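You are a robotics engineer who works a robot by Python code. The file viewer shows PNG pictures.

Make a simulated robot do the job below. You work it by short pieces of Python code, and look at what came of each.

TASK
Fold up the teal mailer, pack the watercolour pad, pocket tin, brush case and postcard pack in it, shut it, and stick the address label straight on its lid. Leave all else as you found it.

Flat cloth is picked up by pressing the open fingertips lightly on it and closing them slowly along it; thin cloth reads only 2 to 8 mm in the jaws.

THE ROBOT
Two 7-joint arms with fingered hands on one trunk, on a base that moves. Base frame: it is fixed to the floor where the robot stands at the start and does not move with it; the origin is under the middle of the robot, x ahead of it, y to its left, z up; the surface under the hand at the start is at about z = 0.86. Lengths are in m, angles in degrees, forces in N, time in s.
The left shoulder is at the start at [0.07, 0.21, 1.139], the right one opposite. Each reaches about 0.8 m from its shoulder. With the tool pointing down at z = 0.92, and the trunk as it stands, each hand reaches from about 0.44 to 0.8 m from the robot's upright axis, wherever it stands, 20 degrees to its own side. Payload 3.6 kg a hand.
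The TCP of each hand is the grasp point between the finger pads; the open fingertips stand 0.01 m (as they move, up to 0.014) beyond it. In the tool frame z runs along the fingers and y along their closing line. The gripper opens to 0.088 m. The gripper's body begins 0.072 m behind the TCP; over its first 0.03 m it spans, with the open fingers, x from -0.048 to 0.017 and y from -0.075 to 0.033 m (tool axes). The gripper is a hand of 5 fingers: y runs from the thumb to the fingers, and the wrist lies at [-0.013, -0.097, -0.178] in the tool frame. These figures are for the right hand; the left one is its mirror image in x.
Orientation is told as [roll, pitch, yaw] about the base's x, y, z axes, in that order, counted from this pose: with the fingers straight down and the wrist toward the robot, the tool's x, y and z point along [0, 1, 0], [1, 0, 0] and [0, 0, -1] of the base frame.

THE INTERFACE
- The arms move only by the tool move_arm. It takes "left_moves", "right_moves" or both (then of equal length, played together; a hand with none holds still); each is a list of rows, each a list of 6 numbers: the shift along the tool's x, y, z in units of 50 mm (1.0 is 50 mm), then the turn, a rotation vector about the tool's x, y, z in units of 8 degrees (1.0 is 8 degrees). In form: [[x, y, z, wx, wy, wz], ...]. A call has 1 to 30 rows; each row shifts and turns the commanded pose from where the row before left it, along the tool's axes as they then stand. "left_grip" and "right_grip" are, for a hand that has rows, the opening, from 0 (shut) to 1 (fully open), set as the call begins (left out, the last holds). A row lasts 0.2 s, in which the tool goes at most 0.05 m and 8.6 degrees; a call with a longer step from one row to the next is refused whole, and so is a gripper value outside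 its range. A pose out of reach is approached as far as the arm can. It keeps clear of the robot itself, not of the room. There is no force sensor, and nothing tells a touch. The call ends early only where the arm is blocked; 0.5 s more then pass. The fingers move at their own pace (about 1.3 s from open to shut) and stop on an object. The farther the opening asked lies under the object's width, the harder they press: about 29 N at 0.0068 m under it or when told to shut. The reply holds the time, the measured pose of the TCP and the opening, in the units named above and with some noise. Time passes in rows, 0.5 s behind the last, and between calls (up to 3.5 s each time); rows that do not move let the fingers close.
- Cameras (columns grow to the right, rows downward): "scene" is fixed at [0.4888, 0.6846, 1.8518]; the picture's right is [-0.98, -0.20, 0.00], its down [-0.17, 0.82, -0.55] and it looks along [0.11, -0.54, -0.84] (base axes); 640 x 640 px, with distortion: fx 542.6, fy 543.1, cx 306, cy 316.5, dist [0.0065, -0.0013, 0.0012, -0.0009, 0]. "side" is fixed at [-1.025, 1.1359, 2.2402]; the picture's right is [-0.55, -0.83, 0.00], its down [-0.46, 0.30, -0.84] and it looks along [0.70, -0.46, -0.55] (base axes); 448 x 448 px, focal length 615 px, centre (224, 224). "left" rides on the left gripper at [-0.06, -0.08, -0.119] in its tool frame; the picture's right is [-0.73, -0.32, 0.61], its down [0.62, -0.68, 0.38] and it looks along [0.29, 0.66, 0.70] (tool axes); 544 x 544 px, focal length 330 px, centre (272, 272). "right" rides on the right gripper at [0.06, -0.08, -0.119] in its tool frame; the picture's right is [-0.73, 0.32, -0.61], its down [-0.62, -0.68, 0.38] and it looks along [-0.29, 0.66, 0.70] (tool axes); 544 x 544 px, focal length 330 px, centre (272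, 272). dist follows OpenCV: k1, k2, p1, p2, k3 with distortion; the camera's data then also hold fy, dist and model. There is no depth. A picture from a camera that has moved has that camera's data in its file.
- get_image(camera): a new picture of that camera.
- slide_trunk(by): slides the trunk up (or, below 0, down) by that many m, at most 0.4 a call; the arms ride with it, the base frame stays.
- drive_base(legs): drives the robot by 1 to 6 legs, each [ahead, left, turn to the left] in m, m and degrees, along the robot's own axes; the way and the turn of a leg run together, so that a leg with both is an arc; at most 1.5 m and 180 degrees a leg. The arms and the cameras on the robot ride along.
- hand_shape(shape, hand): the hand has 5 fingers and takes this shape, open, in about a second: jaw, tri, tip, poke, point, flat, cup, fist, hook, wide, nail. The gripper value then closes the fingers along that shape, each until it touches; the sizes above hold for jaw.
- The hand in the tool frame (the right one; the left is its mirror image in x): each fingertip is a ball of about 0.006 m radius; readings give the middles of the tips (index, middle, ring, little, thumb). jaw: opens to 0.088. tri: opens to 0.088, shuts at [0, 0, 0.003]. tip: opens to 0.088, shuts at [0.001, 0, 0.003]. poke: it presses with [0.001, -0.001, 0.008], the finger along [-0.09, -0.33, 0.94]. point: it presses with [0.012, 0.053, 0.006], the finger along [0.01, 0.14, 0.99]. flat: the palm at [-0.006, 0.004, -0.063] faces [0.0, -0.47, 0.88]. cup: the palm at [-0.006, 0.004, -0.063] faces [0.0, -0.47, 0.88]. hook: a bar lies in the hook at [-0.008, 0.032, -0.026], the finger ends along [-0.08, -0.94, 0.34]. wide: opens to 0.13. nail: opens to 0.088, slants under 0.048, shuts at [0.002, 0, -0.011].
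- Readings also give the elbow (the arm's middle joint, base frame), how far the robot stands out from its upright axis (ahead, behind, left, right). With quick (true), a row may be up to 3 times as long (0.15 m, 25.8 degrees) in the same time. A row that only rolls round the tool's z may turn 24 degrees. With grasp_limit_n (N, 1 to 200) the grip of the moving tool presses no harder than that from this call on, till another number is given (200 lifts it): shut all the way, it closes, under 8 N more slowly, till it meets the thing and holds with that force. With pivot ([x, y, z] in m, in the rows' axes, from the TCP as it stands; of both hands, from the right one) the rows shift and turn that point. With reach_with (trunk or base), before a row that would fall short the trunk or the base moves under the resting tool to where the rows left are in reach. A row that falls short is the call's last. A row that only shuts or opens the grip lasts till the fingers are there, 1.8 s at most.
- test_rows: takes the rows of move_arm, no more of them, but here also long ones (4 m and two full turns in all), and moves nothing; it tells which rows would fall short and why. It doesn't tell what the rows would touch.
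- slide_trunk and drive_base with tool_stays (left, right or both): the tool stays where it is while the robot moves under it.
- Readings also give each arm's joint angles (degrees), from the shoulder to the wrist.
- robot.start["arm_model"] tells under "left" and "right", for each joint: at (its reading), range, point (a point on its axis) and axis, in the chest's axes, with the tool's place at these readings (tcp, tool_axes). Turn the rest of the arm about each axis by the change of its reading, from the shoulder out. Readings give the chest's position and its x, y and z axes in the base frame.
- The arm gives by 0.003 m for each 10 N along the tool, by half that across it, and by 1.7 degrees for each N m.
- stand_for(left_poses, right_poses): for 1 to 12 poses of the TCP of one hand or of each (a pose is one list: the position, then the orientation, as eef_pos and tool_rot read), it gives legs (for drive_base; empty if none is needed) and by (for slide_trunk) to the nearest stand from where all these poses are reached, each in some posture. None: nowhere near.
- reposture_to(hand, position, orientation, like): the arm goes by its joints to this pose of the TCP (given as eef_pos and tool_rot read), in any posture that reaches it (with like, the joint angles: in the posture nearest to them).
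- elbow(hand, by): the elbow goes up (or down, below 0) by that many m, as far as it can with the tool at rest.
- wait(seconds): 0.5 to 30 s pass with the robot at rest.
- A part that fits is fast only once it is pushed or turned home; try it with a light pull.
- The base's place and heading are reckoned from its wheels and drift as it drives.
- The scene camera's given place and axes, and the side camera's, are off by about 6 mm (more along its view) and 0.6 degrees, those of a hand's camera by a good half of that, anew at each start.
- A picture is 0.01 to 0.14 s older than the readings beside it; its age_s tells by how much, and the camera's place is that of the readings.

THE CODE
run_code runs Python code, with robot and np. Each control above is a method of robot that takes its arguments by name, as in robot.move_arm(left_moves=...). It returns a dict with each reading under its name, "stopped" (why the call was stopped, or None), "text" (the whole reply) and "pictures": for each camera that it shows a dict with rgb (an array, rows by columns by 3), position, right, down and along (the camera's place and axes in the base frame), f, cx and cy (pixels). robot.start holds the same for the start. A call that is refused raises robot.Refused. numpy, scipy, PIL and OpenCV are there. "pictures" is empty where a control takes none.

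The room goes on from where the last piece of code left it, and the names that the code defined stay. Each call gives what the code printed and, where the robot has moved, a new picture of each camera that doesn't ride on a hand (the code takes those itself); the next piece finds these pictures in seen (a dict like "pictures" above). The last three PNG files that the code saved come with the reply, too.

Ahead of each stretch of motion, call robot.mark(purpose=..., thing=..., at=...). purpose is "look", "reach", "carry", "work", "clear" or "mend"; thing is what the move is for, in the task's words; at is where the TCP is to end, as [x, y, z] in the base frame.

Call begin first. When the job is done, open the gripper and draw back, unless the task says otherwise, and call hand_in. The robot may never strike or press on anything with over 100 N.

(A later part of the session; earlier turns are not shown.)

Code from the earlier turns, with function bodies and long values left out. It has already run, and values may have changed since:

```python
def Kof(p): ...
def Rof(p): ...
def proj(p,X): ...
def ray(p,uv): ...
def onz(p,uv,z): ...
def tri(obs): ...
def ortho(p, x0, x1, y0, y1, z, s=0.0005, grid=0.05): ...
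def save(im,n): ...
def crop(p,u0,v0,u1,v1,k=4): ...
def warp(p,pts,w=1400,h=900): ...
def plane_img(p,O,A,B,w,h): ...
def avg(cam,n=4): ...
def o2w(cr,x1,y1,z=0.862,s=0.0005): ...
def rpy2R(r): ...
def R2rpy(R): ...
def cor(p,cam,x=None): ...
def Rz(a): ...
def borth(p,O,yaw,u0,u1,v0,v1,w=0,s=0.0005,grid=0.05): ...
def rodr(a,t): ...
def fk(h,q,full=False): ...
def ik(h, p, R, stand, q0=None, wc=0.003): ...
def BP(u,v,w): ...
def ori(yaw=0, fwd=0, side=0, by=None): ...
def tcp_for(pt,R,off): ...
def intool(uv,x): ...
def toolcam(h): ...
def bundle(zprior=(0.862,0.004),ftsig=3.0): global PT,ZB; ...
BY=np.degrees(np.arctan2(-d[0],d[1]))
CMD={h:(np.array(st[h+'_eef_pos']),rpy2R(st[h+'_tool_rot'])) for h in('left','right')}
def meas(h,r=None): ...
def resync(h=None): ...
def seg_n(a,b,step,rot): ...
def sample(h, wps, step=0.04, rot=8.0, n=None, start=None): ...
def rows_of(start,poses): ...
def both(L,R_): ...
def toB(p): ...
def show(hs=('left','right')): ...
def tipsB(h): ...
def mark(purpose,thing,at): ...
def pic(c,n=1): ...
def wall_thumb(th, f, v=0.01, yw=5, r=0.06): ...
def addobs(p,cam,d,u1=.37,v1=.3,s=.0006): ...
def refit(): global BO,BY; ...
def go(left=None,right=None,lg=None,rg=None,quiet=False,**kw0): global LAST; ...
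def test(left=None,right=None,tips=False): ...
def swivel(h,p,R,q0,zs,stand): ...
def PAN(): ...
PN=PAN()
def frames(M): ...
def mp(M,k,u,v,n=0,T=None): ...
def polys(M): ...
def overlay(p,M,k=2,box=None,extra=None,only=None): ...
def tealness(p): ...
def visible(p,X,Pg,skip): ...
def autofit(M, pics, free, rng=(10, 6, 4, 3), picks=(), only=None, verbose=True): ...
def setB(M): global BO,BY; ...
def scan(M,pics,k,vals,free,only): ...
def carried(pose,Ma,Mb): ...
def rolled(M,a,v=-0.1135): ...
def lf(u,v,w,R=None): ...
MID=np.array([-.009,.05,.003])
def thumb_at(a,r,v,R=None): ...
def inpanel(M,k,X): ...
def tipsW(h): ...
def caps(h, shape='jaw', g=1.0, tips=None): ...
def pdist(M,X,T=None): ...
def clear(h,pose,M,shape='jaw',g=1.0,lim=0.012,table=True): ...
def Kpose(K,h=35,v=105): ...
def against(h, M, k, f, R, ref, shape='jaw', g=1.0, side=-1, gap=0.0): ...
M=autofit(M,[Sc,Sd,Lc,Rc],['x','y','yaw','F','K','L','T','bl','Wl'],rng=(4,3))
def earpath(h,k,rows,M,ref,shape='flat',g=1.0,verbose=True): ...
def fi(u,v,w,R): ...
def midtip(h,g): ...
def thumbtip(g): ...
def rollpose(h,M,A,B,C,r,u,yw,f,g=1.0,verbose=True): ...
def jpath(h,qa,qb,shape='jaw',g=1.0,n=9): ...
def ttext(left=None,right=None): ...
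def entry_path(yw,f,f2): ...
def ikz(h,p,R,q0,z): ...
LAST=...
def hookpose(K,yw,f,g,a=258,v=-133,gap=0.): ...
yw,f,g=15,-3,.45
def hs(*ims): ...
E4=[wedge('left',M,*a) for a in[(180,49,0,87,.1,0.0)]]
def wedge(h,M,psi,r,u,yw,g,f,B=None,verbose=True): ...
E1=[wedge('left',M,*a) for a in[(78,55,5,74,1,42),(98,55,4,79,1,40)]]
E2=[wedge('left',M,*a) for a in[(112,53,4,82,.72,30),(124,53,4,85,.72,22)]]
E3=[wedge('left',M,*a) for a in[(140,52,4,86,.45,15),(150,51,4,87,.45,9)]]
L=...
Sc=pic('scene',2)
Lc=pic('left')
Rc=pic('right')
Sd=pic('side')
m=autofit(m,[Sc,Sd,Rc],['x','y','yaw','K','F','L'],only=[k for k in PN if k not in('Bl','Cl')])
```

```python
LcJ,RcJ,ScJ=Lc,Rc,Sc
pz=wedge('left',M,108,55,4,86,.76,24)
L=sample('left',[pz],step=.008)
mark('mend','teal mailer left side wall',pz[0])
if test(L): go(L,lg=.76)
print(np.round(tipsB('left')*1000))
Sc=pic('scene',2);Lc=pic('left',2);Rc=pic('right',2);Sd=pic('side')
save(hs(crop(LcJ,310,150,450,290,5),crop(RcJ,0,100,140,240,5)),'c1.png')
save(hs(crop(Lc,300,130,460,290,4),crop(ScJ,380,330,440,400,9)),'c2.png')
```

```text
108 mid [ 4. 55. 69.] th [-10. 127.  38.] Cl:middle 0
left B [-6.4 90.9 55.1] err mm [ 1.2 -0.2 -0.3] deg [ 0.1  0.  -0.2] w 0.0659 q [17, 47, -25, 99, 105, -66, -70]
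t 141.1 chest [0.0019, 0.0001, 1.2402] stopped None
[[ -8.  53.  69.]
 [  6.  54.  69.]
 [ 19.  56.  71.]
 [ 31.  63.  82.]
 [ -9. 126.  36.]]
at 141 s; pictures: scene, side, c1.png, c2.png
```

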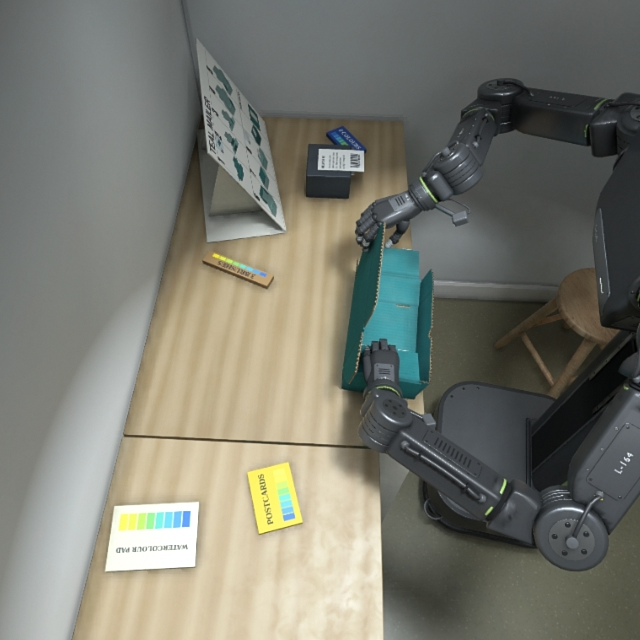

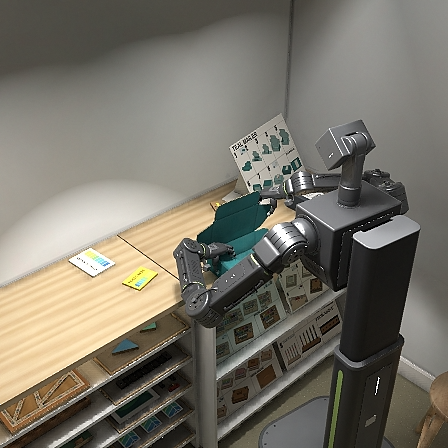

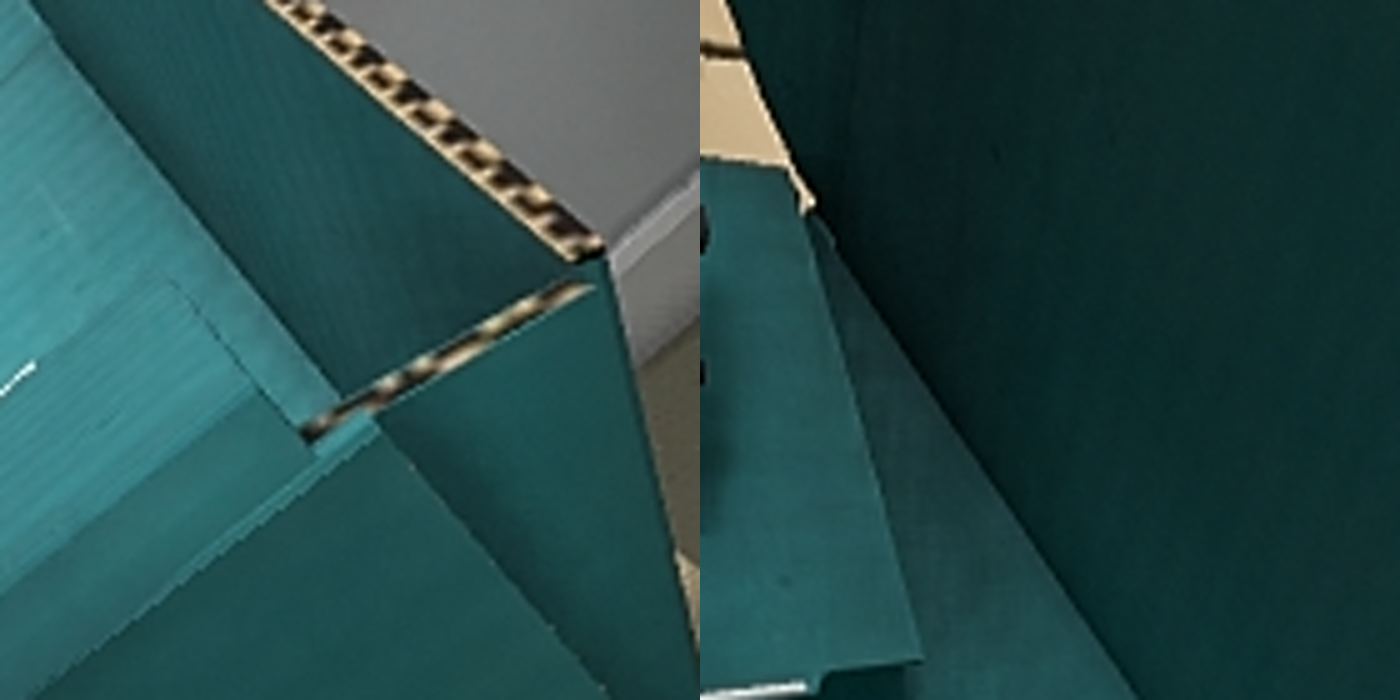

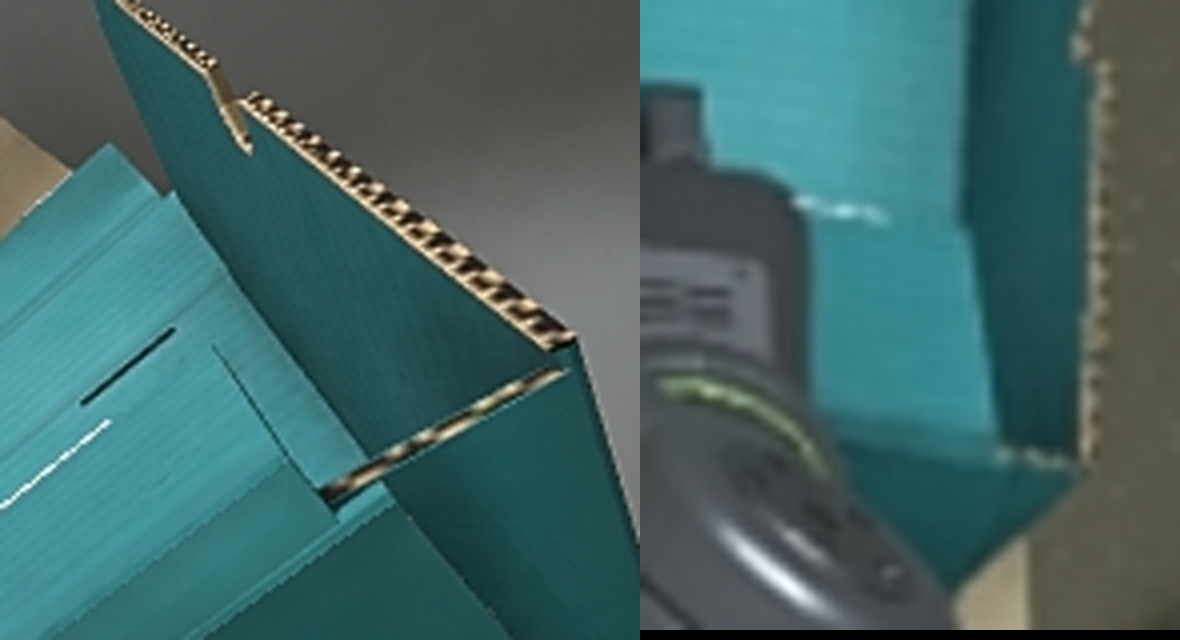

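```python
m=autofit(m,[Sc,Sd,Rc],['x','y','yaw','K','F','L'],only=[k for k in PN if k not in('Bl','Cl')])
M.update({k:m[k] for k in('x','y','yaw','K','F','L')});M.update(Al=90,Bl=55,Cl=60,bl=90,fl=90);setB(M)
TH2=0.0012
Rl=ori(-86,19);pzL=(tcp_for(BP(.004,.052,.0565),Rl,midtip('left',.72)),Rl)
print(np.round(toB(pzL[0]+Rl@thumbtip(.72))*1000))
L=sample('left',[pzL],n=4)
# right: unhook, then astride the front wall
pr,Rr=CMD['right'];Ub=Rz(BY)
Ra=sample('right',[(pr+Ub@[.010,-.008,.004],Rr,.012),(pr+Ub@[.004,-.02,.04],Rr,.025)])
for yw,fw in[(22,4),(30,4)]:
    Rh=ori(yw,fw);ph=tcp_for(BP(-.028,-.045,.0005),Rh,MID)
    Rb=sample('right',[(BP(-.06,-.12,.19),ori(24,10)),(ph+[0,0,.10],Rh),(ph+[0,0,.02],Rh,.03),(ph,Rh,.008)],start=Ra[-1])
    print(yw,[clear('right',q,M,g=g,lim=.005) for q in Ra],[clear('right',q,M,lim=.005) for q in Rb],ttext(None,Ra+Rb))
```

```text
{'x': np.float64(0.4542), 'y': np.float64(0.0819), 'yaw': np.float64(2.8), 'K': np.float64(87.6), 'F': np.float64(79.3), 'L': np.float64(15.1)} n {'base': 15, 'F': 35, 'K': 40, 'L': 41, 'Wl': 30, 'bl': 14, 'fl': 7, 'Al': 31, 'Wr': 35, 'br': 33, 'Cr': 8, 'T': 32, 'Ar': 6} med 0.29
[-10. 123.  33.]
22 ['', '', ''] ['L:index 3, T:index 5', '', '', '', '', '', '', '', '', 'base:middle 2, F:palm 1, table:thumb -0', 'base:middle -6, F:palm -5, table:thumb -8'] ok
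30 ['', '', ''] ['L:index 3, T:index 5', '', '', '', '', '', '', '', '', 'base:middle 2, F:palm 2, table:thumb -1', 'base:middle -6, F:palm -4, table:thumb -8'] ok
at 141 s; pictures: scene, side
```

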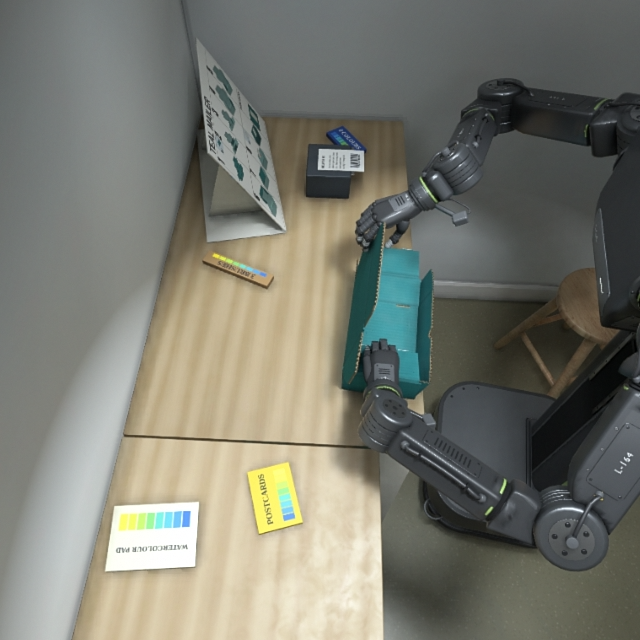

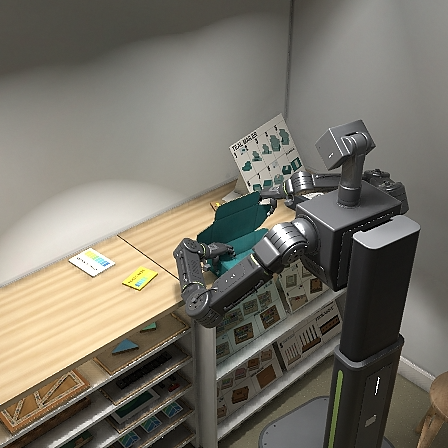

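```python
mark('mend','teal mailer left side wall',pzL[0])
go(L,lg=.72);print(np.round(tipsB('left')*1000))
Ra=sample('right',[(pr+Ub@[.010,-.008,.004],Rr,.012),(pr+Ub@[.002,-.028,.042],Rr,.025)])
if np.linalg.norm(meas('left')[0]-CMD['left'][0])>0.0015:
    go(None,Ra)
Sc=pic('scene',2);Lc=pic('left');Rc=pic('right');Sd=pic('side')
m=autofit(M,[Sc,Sd,Rc],['x','y','yaw','K','F','L'],only=[k for k in PN if k not in('Bl','Cl')])
save(hs(overlay(Sc,m,3,(280,235,461,416),only=['base','F','K','L','T']),overlay(Lc,m,1,only=['base','F','Al','Cl']),overlay(Rc,m,1,only=['base','K','Cl','L'])),'c1.png')
```

```text
left B [-6.7 87.  47.2] err mm [ 0.9 -0.9  0.1] deg [-0.2  0.1  0.2] w 0.0648 q [18, 48, -27, 101, 100, -66, -66]
t 142.6 chest [0.0019, 0.0002, 1.2403] stopped None
[[-10.  50.  57.]
 [  4.  50.  56.]
 [ 19.  52.  60.]
 [ 31.  57.  71.]
 [ -9. 122.  32.]]
{'x': np.float64(0.4539), 'y': np.float64(0.0822), 'yaw': np.float64(2.8), 'K': np.float64(87.5), 'F': np.float64(79.7), 'L': np.float64(14.8)} n {'base': 11, 'F': 36, 'K': 41, 'L': 42, 'Wl': 28, 'bl': 8, 'fl': 8, 'Al': 26, 'Wr': 35, 'br': 33, 'Cr': 8, 'T': 32, 'Ar': 6} med 0.29
at 143 s; pictures: scene, side, c1.png
```

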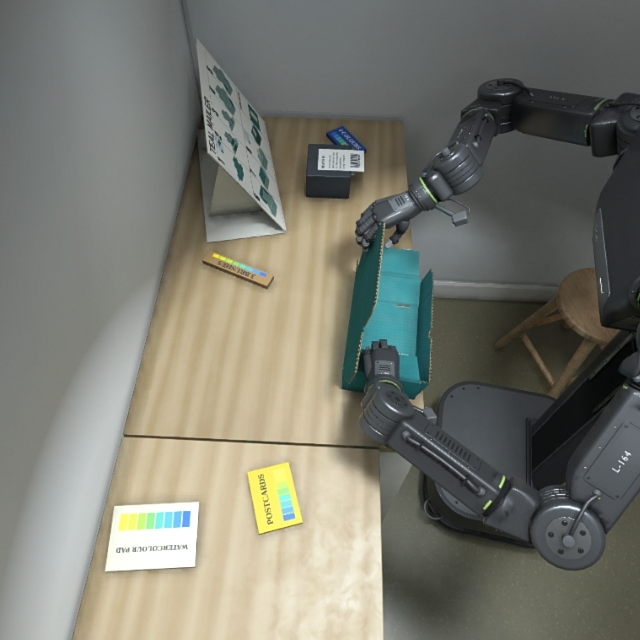

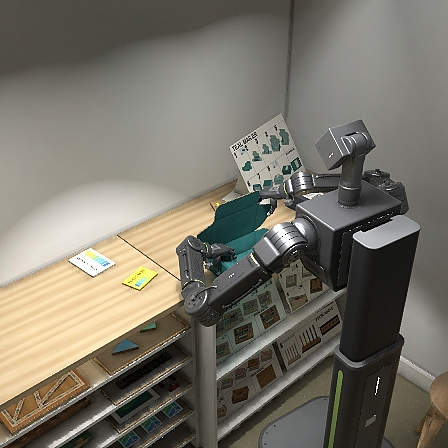

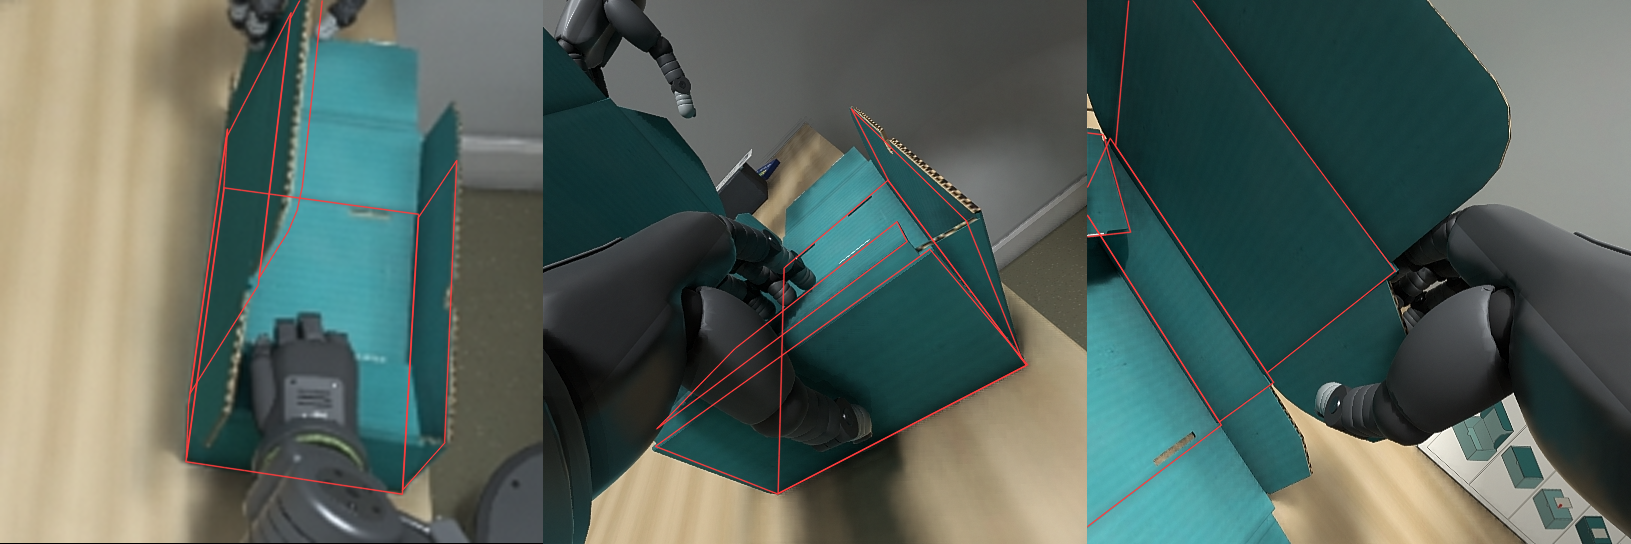

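```python
pl,Rl=CMD['left'];L=sample('left',[(pl+Ub@[0,-.001,-.0035],Rl)],n=2)
go(L);e=meas('left')[0]-CMD['left'][0]
if e[2]>0.0012: go(None,Ra)
Sc=pic('scene',2);Lc=pic('left');Rc=pic('right');Sd=pic('side')
m=autofit(M,[Sc,Sd,Rc],['x','y','yaw','K','F','L'],only=[k for k in PN if k not in('Bl','Cl')])
save(hs(overlay(Sc,m,3,(280,235,461,416),only=['base','F','K','L','T']),overlay(Lc,m,1,only=['base','F','Al','Cl']),overlay(Rc,m,1,only=['base','K','Cl','L'])),'c1.png')
```

```text
left B [-7.  84.8 45.4] err mm [ 0.6 -2.1  1.8] deg [-0.3  0.1  0.2] w 0.0655 q [18, 47, -27, 100, 100, -66, -66]
t 143.6 chest [0.0015, 0.0001, 1.2403] stopped None
right B [  44.8 -145.7  218.8] err mm [-0.7  0.3  0.6] deg [ 0.  -0.1  0. ] w 0.0404 q [69, 46, -69, 126, 42, -67, 51]
t 144.9 chest [0.0016, -0.0, 1.24] stopped None
{'x': np.float64(0.4521), 'y': np.float64(0.0809), 'yaw': np.float64(3.7), 'K': np.float64(74.5), 'F': np.float64(81.5), 'L': np.float64(16.4)} n {'base': 11, 'F': 33, 'K': 39, 'L': 61, 'T': 68, 'Wl': 38, 'bl': 7, 'fl': 7, 'Al': 18, 'Wr': 51, 'br': 40, 'Cr': 30, 'Ar': 4} med 0.51
at 145 s; pictures: scene, side, c1.png
```

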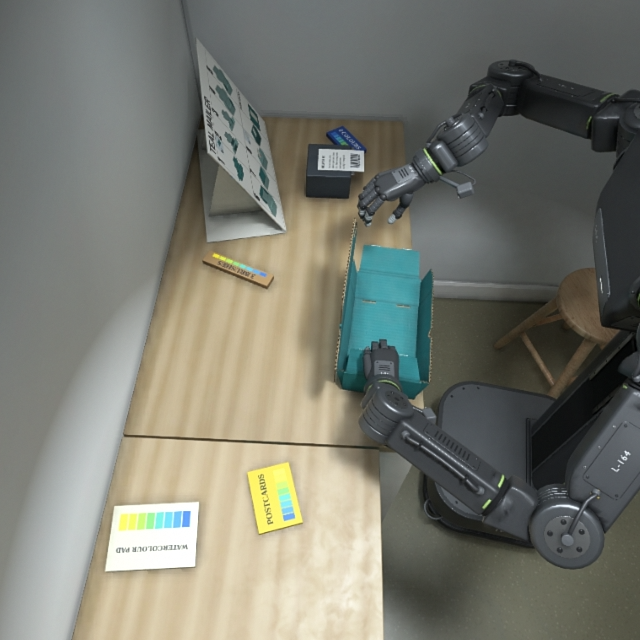

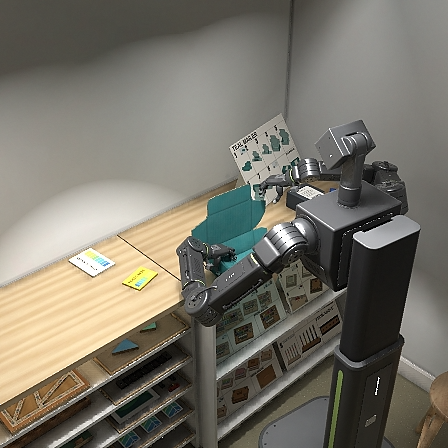

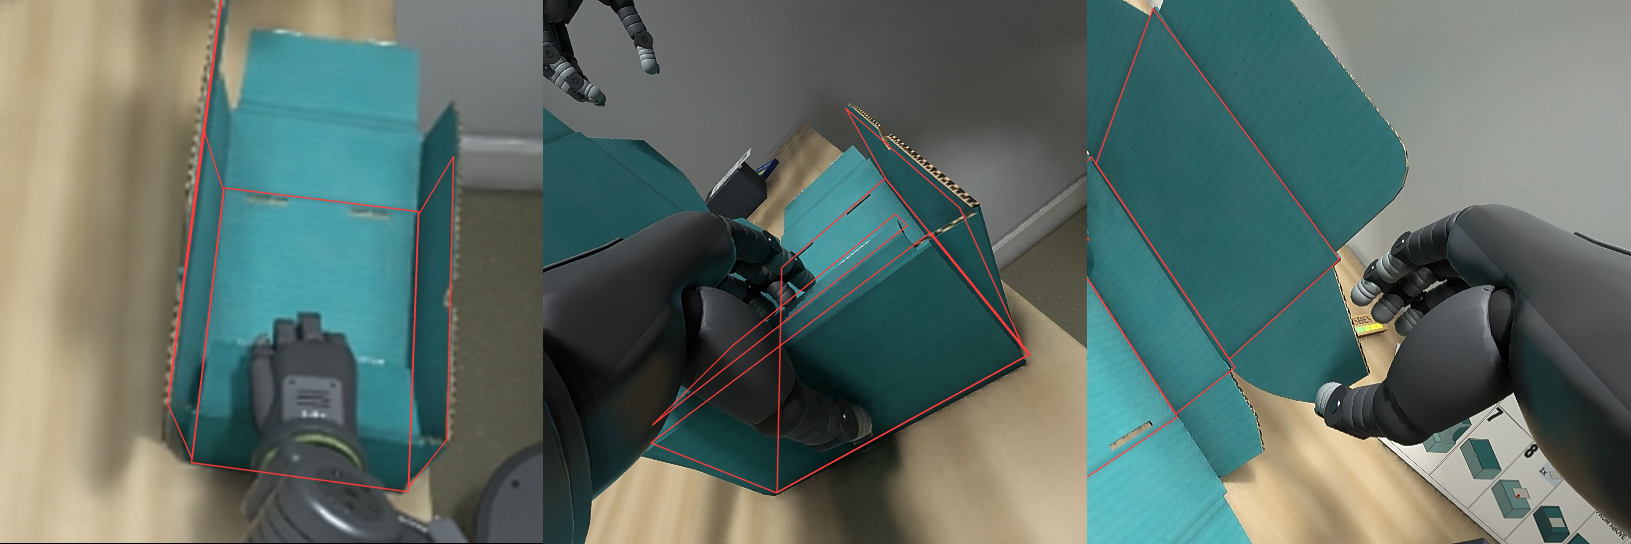

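```python
m=autofit(m,[Sc,Sd,Rc],['x','y','yaw','K','L'],only=['base','K','L','T','Wr','Wl','br','Ar','Cr','F','fr'],rng=(4,3))
M.update({k:m[k] for k in('x','y','yaw','K','L')});M['F']=79.5;setB(M);Ub=Rz(BY)
def wingpose(K,Ld,fw,off,a=259,v=-122,yw=18):
    M_=dict(M);M_.update(K=K,L=Ld);R=ori(yw,fw);return (tcp_for(mp(M_,'Wr',a,v,off),R,midtip('right',g)),R)
h0=wingpose(M['K'],M['L'],8,-21)
H=[(h0[0]+[0,0,.035],h0[1],.025),h0+(.02,),wingpose(M['K']+3,M['L'],9,-14)+(.012,),wingpose(91,19,14,-13,v=-119)+(.012,)]
R_=sample('right',H,rot=5);print([clear('right',q,M,g=g,lim=.004) for q in R_[:5]])
Rl=ori(-86,24);pzL=(tcp_for(BP(.006,.0525,.0645),Rl,midtip('left',.72)),Rl);print(np.round(toB(pzL[0]+Rl@thumbtip(.72))*1000))
L=sample('left',[pzL],n=3)
mark('mend','teal mailer lid',R_[-1][0])
if test(L,R_): go(L,R_)
Sc=pic('scene',2);Lc=pic('left');Rc=pic('right');Sd=pic('side')
m=dict(M);m.update(K=88,L=17)
m=autofit(m,[Sc,Sd,Rc],['x','y','yaw','K','F','L'],only=[k for k in PN if k not in('Bl','Cl')])
save(hs(overlay(Sc,m,3,(280,235,461,416),only=['base','F','K','L','T']),overlay(Lc,m,1,only=['base','F','Al','Cl'])),'c1.png')
```

```text
{'x': np.float64(0.452), 'y': np.float64(0.0807), 'yaw': np.float64(3.8), 'K': np.float64(74.4), 'L': np.float64(16.4)} n {'base': 11, 'F': 34, 'K': 39, 'L': 60, 'T': 68, 'Wl': 38, 'Wr': 53, 'br': 38, 'Cr': 30, 'Ar': 3} med 0.5
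['', '', '', '', 'L:index 0, T:indexP 3, Wr:index -2']
[ -8. 121.  35.]
left B [-5.6 87.3 51.5] err mm [-0.2 -0.1 -0.4] deg [0.1 0.  0. ] w 0.0633 q [16, 47, -25, 100, 104, -65, -70]
right B [  16.2 -115.7  180.3] err mm [-1.1  2.7 -0.1] deg [ 0.  -0.3 -0.3] w 0.0404 q [75, 40, -84, 130, 30, -75, 72]
t 147.5 chest [0.0029, 0.0007, 1.241] stopped None
{'x': np.float64(0.4471), 'y': np.float64(0.0798), 'yaw': np.float64(0.3), 'K': np.float64(90.1), 'F': np.float64(79.0), 'L': np.float64(14.8)} n {'base': 13, 'F': 35, 'K': 32, 'L': 42, 'Wl': 27, 'fl': 7, 'Al': 28, 'Wr': 35, 'br': 28, 'Cr': 13, 'T': 35, 'Ar': 6} med 0.26
at 148 s; pictures: scene, side, c1.png
```

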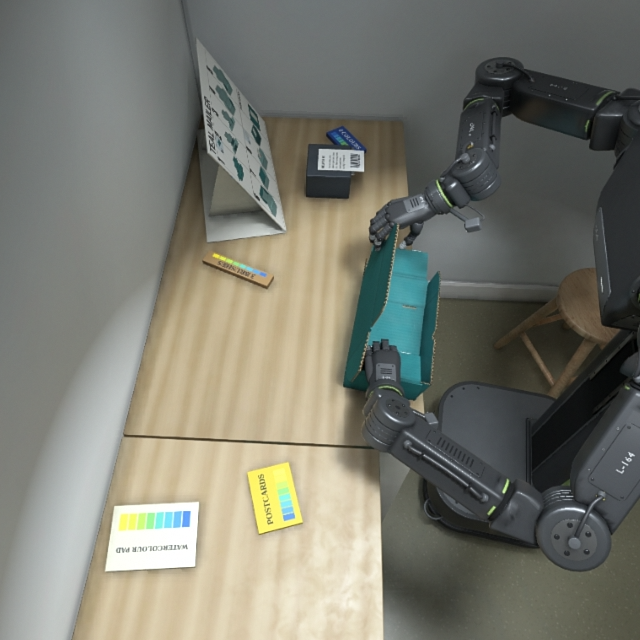

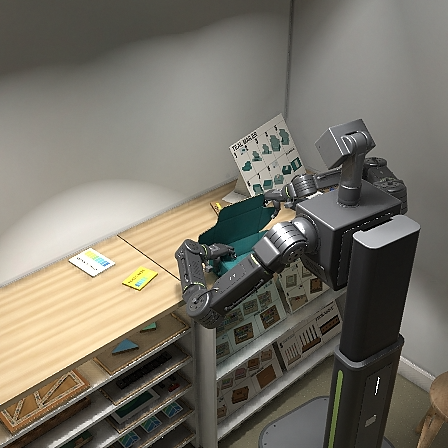

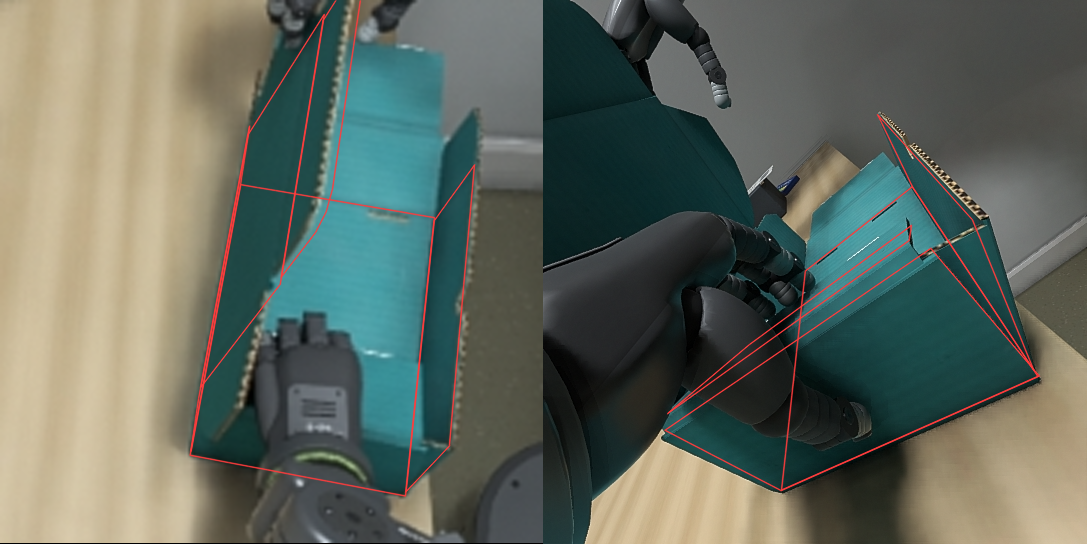

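```python
M.update({k:m[k] for k in('x','y','yaw','K','L','F')});setB(M);Ub=Rz(BY)
e0=meas('left')[0]-CMD['left'][0]
Rl=ori(-83,17);p1=tcp_for(BP(.010,.0505,.0535),Rl,midtip('left',.72));print(np.round(toB(p1+Rl@thumbtip(.72))*1000),np.round(tipsB('left')*1000))
L=sample('left',[(p1,Rl)],n=3)+sample('left',[(p1+Ub@[0,-.007,-.0005],Rl)],n=2,start=(p1,Rl))
mark('mend','teal mailer left side wall',L[-1][0])
go(L);print(np.round(tipsB('left')*1000))
Sc=pic('scene',2);Lc=pic('left');Rc=pic('right');Sd=pic('side')
m=autofit(M,[Sc,Sd,Rc],['x','y','yaw','K','F','L'],only=[k for k in PN if k not in('Bl','Cl')])
save(hs(overlay(Sc,m,3,(280,235,461,416),only=['base','F','K','L','T']),overlay(Lc,m,1,only=['base','F','Al','Cl'])),'c1.png')
```

```text
[ -8. 122.  33.] [[ -7.  52.  64.]
 [  8.  53.  64.]
 [ 21.  56.  68.]
 [ 34.  62.  78.]
 [-10. 121.  34.]]
left B [-3.5 80.1 44. ] err mm [-0.1  1.1 -0.8] deg [-0.   0.2 -0.1] w 0.0649 q [20, 47, -29, 102, 96, -65, -62]
t 149.2 chest [0.0024, 0.0009, 1.241] stopped None
[[ -4.  43.  52.]
 [ 10.  45.  52.]
 [ 24.  46.  56.]
 [ 36.  51.  67.]
 [ -8. 119.  30.]]
{'x': np.float64(0.4468), 'y': np.float64(0.0796), 'yaw': np.float64(0.2), 'K': np.float64(89.9), 'F': np.float64(79.6), 'L': np.float64(15.0)} n {'base': 10, 'F': 36, 'K': 32, 'L': 43, 'Wl': 21, 'fl': 7, 'Al': 24, 'Wr': 33, 'br': 27, 'Cr': 13, 'T': 37, 'Ar': 5} med 0.27
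at 149 s; pictures: scene, side, c1.png
```

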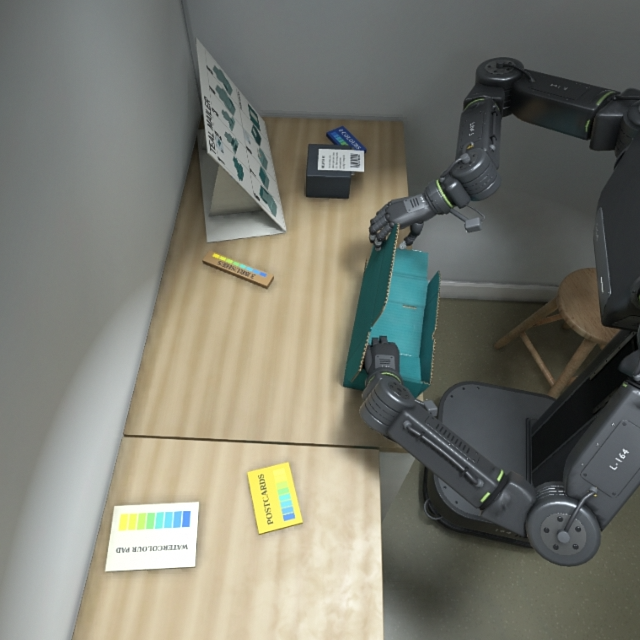

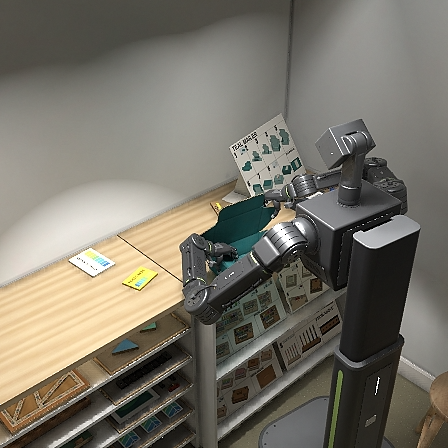

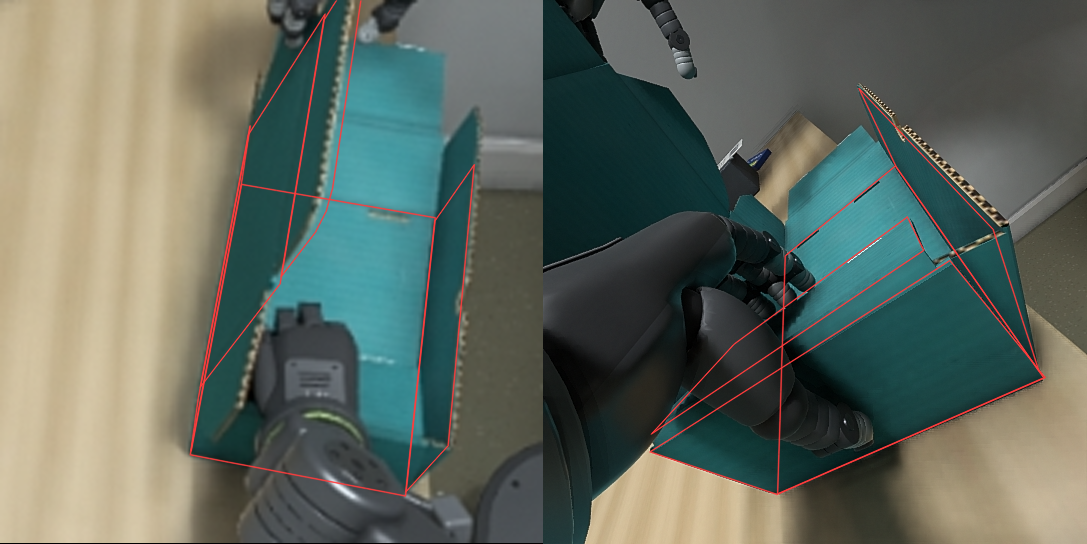

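```python
import inspect
show()
print(M); print(m)
```

```text
left B [-3.5 80.1 44. ] err mm [-0.1  1.1 -0.8] deg [-0.   0.2 -0.1] w 0.0649 q [20, 47, -29, 102, 96, -65, -62]
right B [  27.8 -113.4  180.4] err mm [-1.5  2.9 -0. ] deg [ 0.2 -0.5 -0.3] w 0.0398 q [75, 40, -84, 130, 30, -75, 72]
t 149.2 chest [0.0024, 0.0009, 1.241] stopped None
{'x': np.float64(0.4471053832345436), 'y': np.float64(0.07982487336727646), 'z': np.float64(0.8627813275865941), 'yaw': np.float64(0.3390689264324786), 'roll': 0, 'pitch': 0, 'F': np.float64(79.00574323662833), 'K': np.float64(90.12111610465557), 'L': np.float64(14.816302955031514), 'T': 0, 'Wl': 0, 'bl': 90, 'fl': 90, 'Al': 90, 'Bl': 55, 'Cl': 60, 'Wr': 0, 'br': 0, 'fr': np.float64(-0.5803259400688326), 'Ar': 0, 'Br': 0.0, 'Cr': 0.0}
{'x': np.float64(0.4468204674911118), 'y': np.float64(0.0796362254301652), 'z': np.float64(0.8627813275865941), 'yaw': np.float64(0.19418588761653457), 'roll': 0, 'pitch': 0, 'F': np.float64(79.63713295948378), 'K': np.float64(89.94785960282364), 'L': np.float64(15.024170274714482), 'T': 0, 'Wl': 0, 'bl': 90, 'fl': 90, 'Al': 90, 'Bl': 55, 'Cl': 60, 'Wr': 0, 'br': 0, 'fr': np.float64(-0.5803259400688326), 'Ar': 0, 'Br': 0.0, 'Cr': 0.0}
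at 149 s; pictures: none, as the robot has not moved
```

```python
ps=pic('scene',2); pl=pic('left',2); pr=pic('right',2)
print(ps.keys())
c=proj(ps,BP(0,0,0.05)); print(c)
save(crop(ps,int(c[0])-150,int(c[1])-130,int(c[0])+150,int(c[1])+130,3),'a')
save(crop(pl,0,0,544,544,2),'b'); save(crop(pr,0,0,544,544,2),'c')
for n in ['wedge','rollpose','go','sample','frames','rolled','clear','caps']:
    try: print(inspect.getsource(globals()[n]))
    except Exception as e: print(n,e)
```

```text
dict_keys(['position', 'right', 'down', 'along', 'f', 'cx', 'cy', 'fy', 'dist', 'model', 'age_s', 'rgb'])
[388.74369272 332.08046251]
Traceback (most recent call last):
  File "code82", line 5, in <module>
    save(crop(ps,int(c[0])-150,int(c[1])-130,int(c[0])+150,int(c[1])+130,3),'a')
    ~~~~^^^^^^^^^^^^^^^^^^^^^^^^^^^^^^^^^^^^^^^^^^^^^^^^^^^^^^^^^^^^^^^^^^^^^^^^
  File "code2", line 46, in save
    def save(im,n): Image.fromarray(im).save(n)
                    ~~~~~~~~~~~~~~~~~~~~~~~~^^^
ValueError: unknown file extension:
at 149 s; pictures: none, as the robot has not moved
```

```python
save(crop(ps,int(c[0])-150,int(c[1])-130,int(c[0])+150,int(c[1])+130,3),'a.png')
save(crop(pl,0,0,544,544,2),'b.png'); save(crop(pr,0,0,544,544,2),'c.png')
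```

```text
at 149 s; pictures: a.png, b.png, c.png
```

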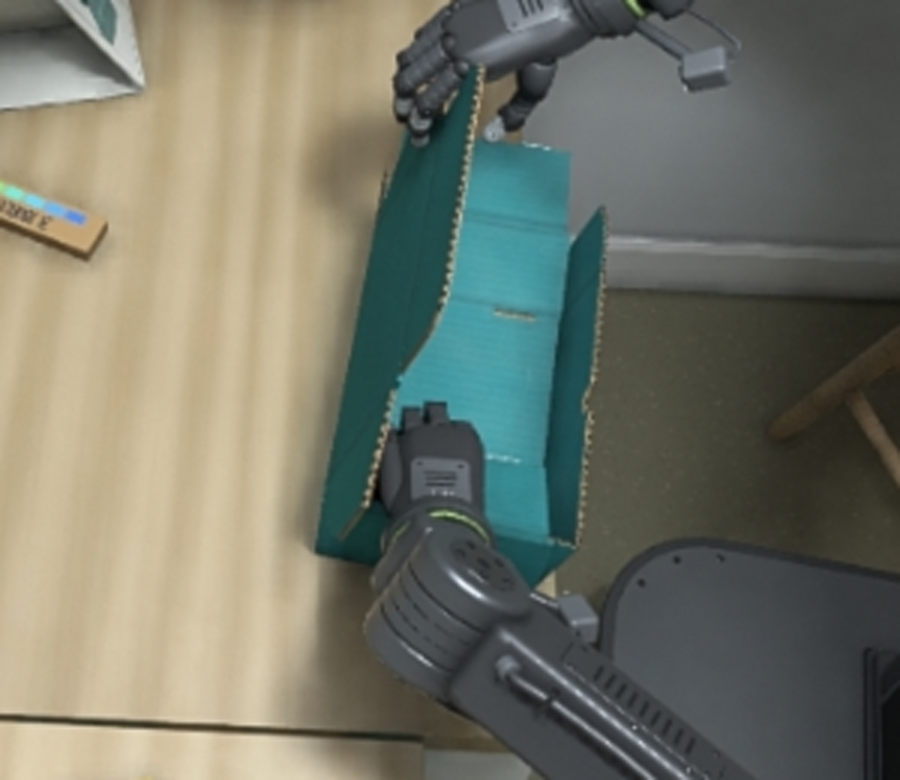

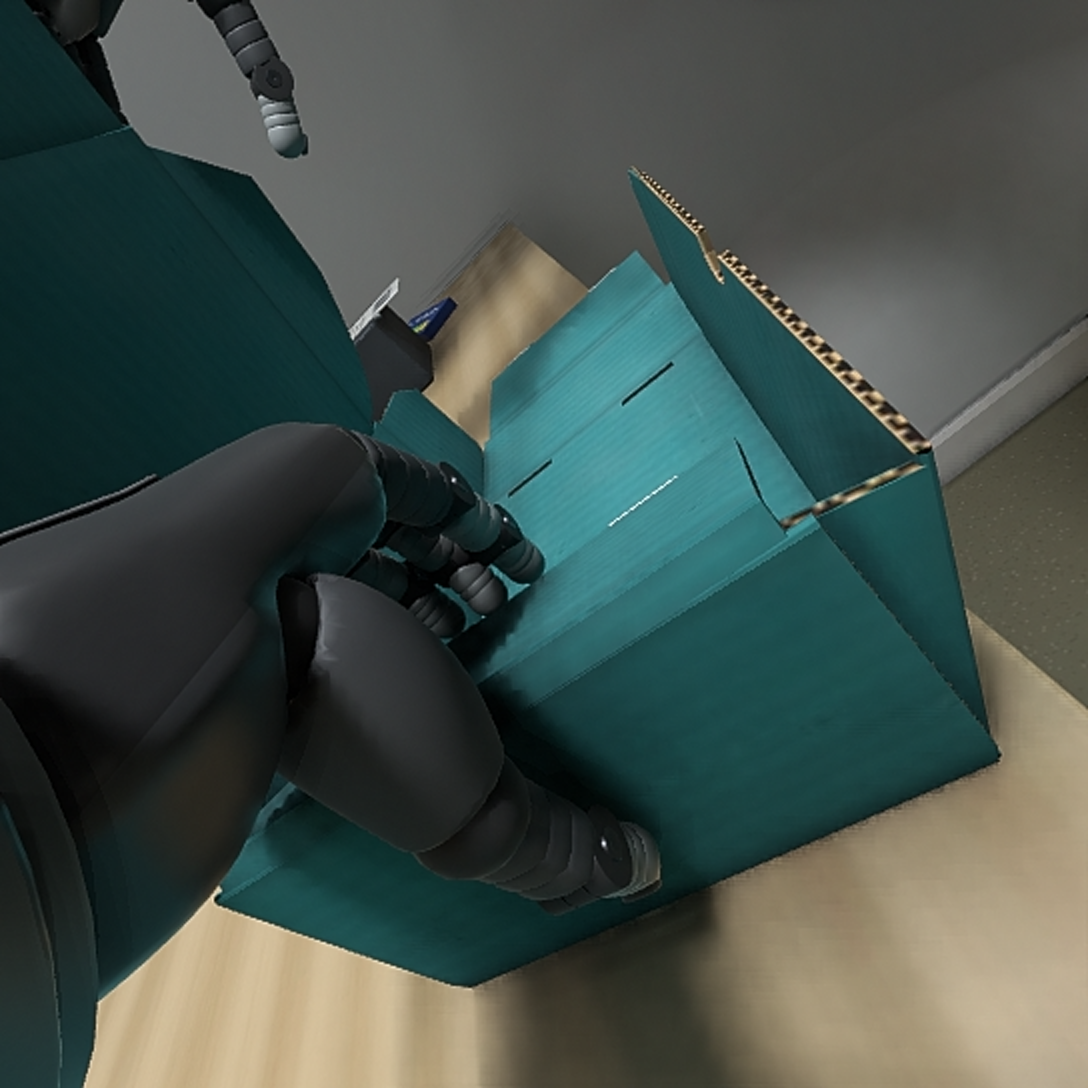

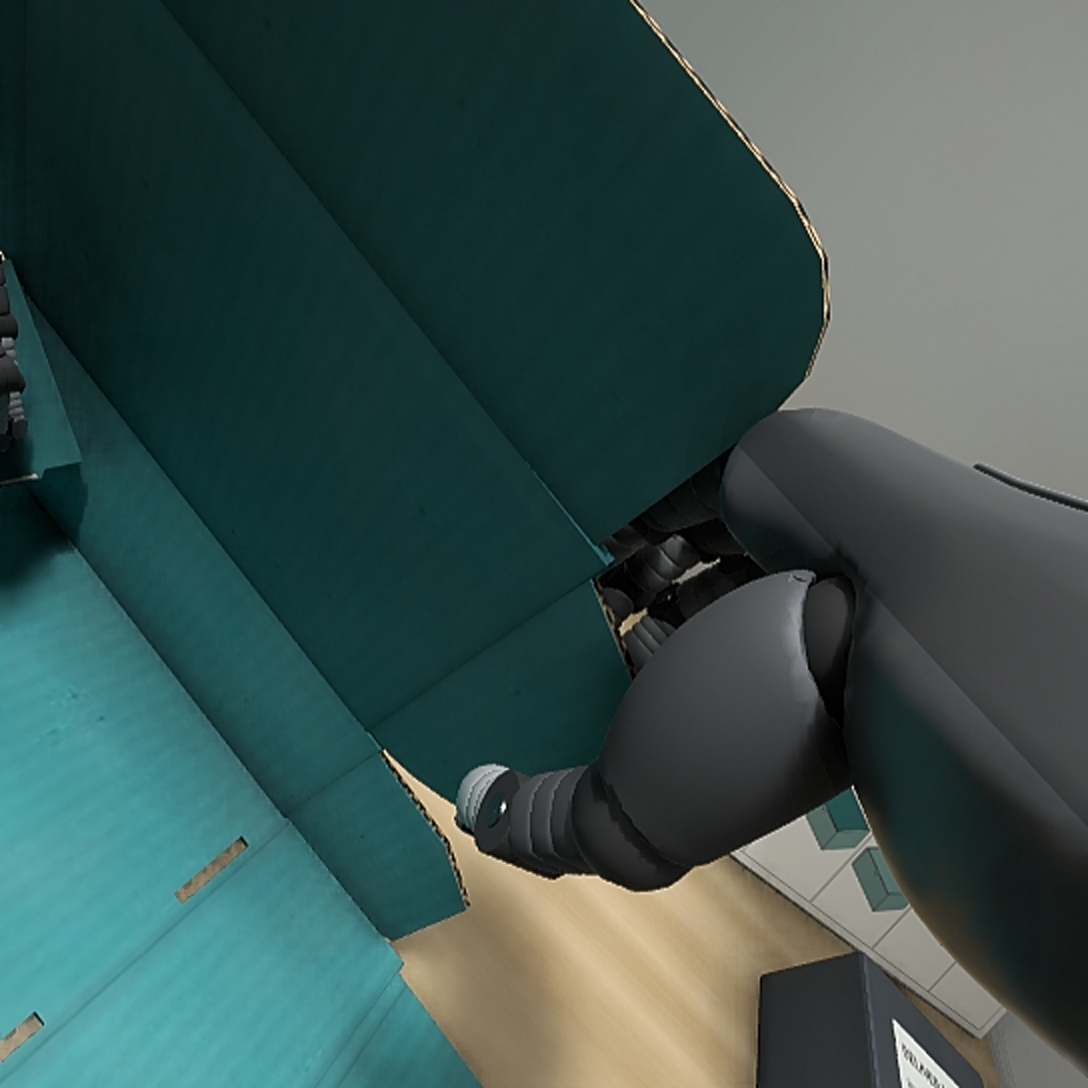

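```python
M.update(m)
p0,R0=CMD['left']; g=0.72
piv=p0+R0@midtip('left',g)
print('cmd mid',toB(piv)*1000,'thumb',toB(p0+R0@thumbtip(g))*1000); tipsB('left')
R1=ori(-83,2)
for d in [(0,0,0),(0,-1,-3.5)]:
    p1=tcp_for(piv+np.array(d)*1e-3,R1,midtip('left',g)); print(toB(p1+R1@thumbtip(g))*1000, clear('left',(p1,R1),M,'jaw',g,lim=0.012))
print(clear('left',(p0,R0),M,'jaw',g,lim=0.012))
L=sample('left',[(p1,R1)],rot=5)
print(test(L,None)); print(ttext(L,None))
print(LAST.keys())
```

```text
cmd mid [10.  43.5 53. ] thumb [ -7.79962998 114.61677141  32.2620831 ]
[77.51627445 70.04811204 29.73557155] K:thumb -2, L:palm -15, Cl:index -6
[77.51035662 69.04812955 26.23557155] K:thumb -2, L:palm -15, Cl:index -7
bl:thumb 6, fl:thumb -3, Al:thumb -6, Bl:thumb 6, Cl:middle -3
left hand would fall short: row 11, 12, 13, 14, 15, 16, 17 (row 11: joint 5, 6 at its end (1 is at the shoulder); short by 0.003 m and 4.0 degrees; no clear posture reaches the last pose from here; it does with the base 0.2 m ahead and 0.0 to the left; it does with the tool turned by [8.0, -29.0, 0.0] degrees about the base axes; with reach_with the robot looks for a place from which the rows are in reach)
False
left hand would fall short: row 11, 12, 13, 14, 15, 16, 17 (row 11: joint 5, 6 at its end (1 is at the shoulder); short by 0.003 m
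dict_keys(['stopped', 'text', 'time_s', 'left_eef_pos', 'left_tool_rot', 'left_width', 'left_shape', 'left_fingertips', 'left_joint angles', 'left_elbow', 'right_eef_pos', 'right_tool_rot', 'right_width', 'right_shape', 'right_fingertips', 'right_joint angles', 'right_elbow', "left joints allow a turn about the tool's z of", 'trunk travel left (down, up)', 'robot x, y, heading', 'stands out', 'chest position', 'chest axes', 'pictures'])
at 149 s; pictures: scene, side
```

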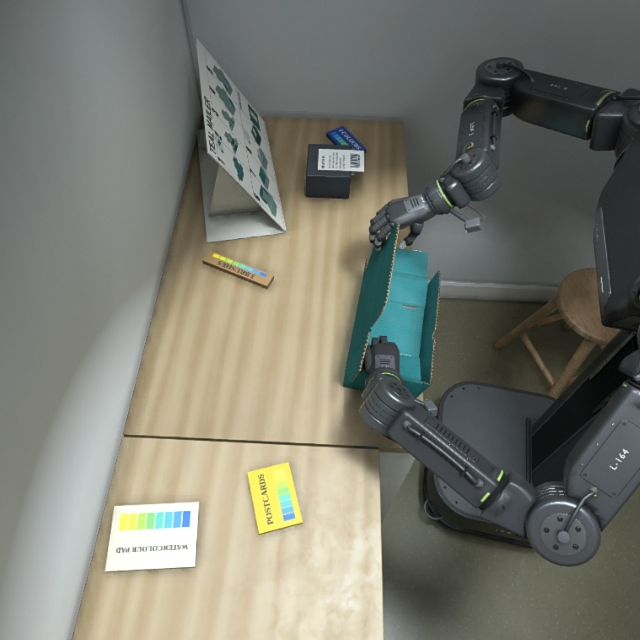

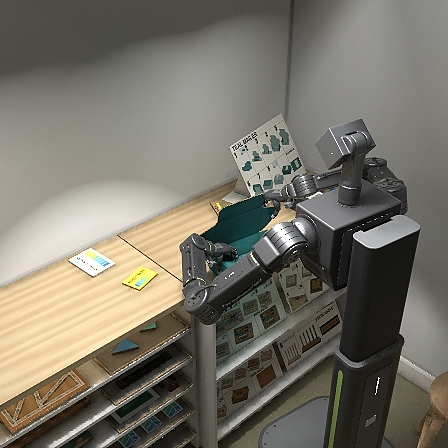

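```python
R0=np.array([[0,1,0],[1,0,0],[0,0,-1.]])
pa,Ra=CMD['left']; print(np.round(ori(-83,17)-Ra,3))
R1=ori(-83,2)
for d in [(0,0,0),(0,-1,-3.5)]:
    p1=tcp_for(piv+np.array(d)*1e-3,R1,midtip('left',g)); print(toB(p1+R1@thumbtip(g))*1000, clear('left',(p1,R1),M,'jaw',g,lim=0.012))
L=sample('left',[(p1,R1)],rot=5)
print(test(L,None))
print(np.round([toB(np.array(t))*1000 for t in LAST['left_fingertips']],1) if not isinstance(LAST['left_fingertips'],dict) else LAST['left_fingertips'])
print(PN)
```

```text
{'base': (None, None, None, [(-72, -113.5), (72, -113.5), (72, 113.5), (-72, 113.5)]), 'F': ('base', (-72, 0), (0, 1), [(-72, -110.5), (-72, 110.5), (-147, 110.5), (-147, -110.5)]), 'K': ('base', (72, 0), (0, -1), [(72, -110.5), (72, 110.5), (147, 110.5), (147, -110.5)]), 'L': ('K', (147, 0), (0, -1), [(147, -102.5), (147, 102.5), (287, 102.5), (287, -102.5)]), 'T': ('L', (287, 0), (0, -1), [(287, -97.5), (287, 97.5), (338, 97.5), (351, 92), (356, 80), (356, -80), (351, -92), (338, -97.5)]), 'Wl': ('L', (0, 102.5), (1, 0), [(149, 102.5), (153, 119), (166, 137), (186, 154), (208, 168.5), (256, 168.5), (280, 102.5)]), 'bl': ('K', (0, 110.5), (1, 0), [(74.5, 110.5), (74.5, 174), (78, 177.5), (128, 177.5), (141, 154), (144, 110.5)]), 'fl': ('F', (0, 110.5), (1, 0), [(-74.5, 110.5), (-74.5, 174), (-78, 177.5), (-128, 177.5), (-141, 154), (-144, 110.5)]), 'Al': ('base', (0, 113.5), (1, 0), [(-72.5, 113.5), (72.5, 113.5), (72.5, 189), (-72.5, 189)]), 'Bl': ('Al', (0, 189), (1, 0), [(-68.5, 189), (68.5, 189), (68.5, 195.3), (-68.5, 195.3)]), 'Cl': ('Bl', (0, 195.3), (1, 0), [(-68.5, 195.3), (68.5, 195.3), (65, 268), (-65, 268)]), 'Wr': ('L', (0, -102.5), (-1, 0), [(149, -102.5), (153, -119), (166, -137), (186, -154), (208, -168.5), (256, -168.5), (280, -102.5)]), 'br': ('K',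 (0, -110.5), (-1, 0), [(74.5, -110.5), (74.5, -174), (78, -177.5), (128, -177.5), (141, -154), (144, -110.5)]), 'fr': ('F', (0, -110.5), (-1, 0), [(-74.5, -110.5), (-74.5, -174), (-78, -177.5), (-128, -177.5), (-141, -154), (-144, -110.5)]), 'Ar': ('base', (0, -113.5), (-1, 0), [(-72.5, -113.5), (72.5, -113.5), (72.5, -189), (-72.5, -189)]), 'Br': ('Ar', (0, -189), (-1, 0), [(-68.5, -189), (68.5, -189), (68.5, -195.3), (-68.5, -195.3)]), 'Cr': ('Br', (0, -195.3), (-1, 0), [(-68.5, -195.3), (68.5, -195.3), (65, -268), (-65, -268)])}
at 149 s; pictures: scene, side
```

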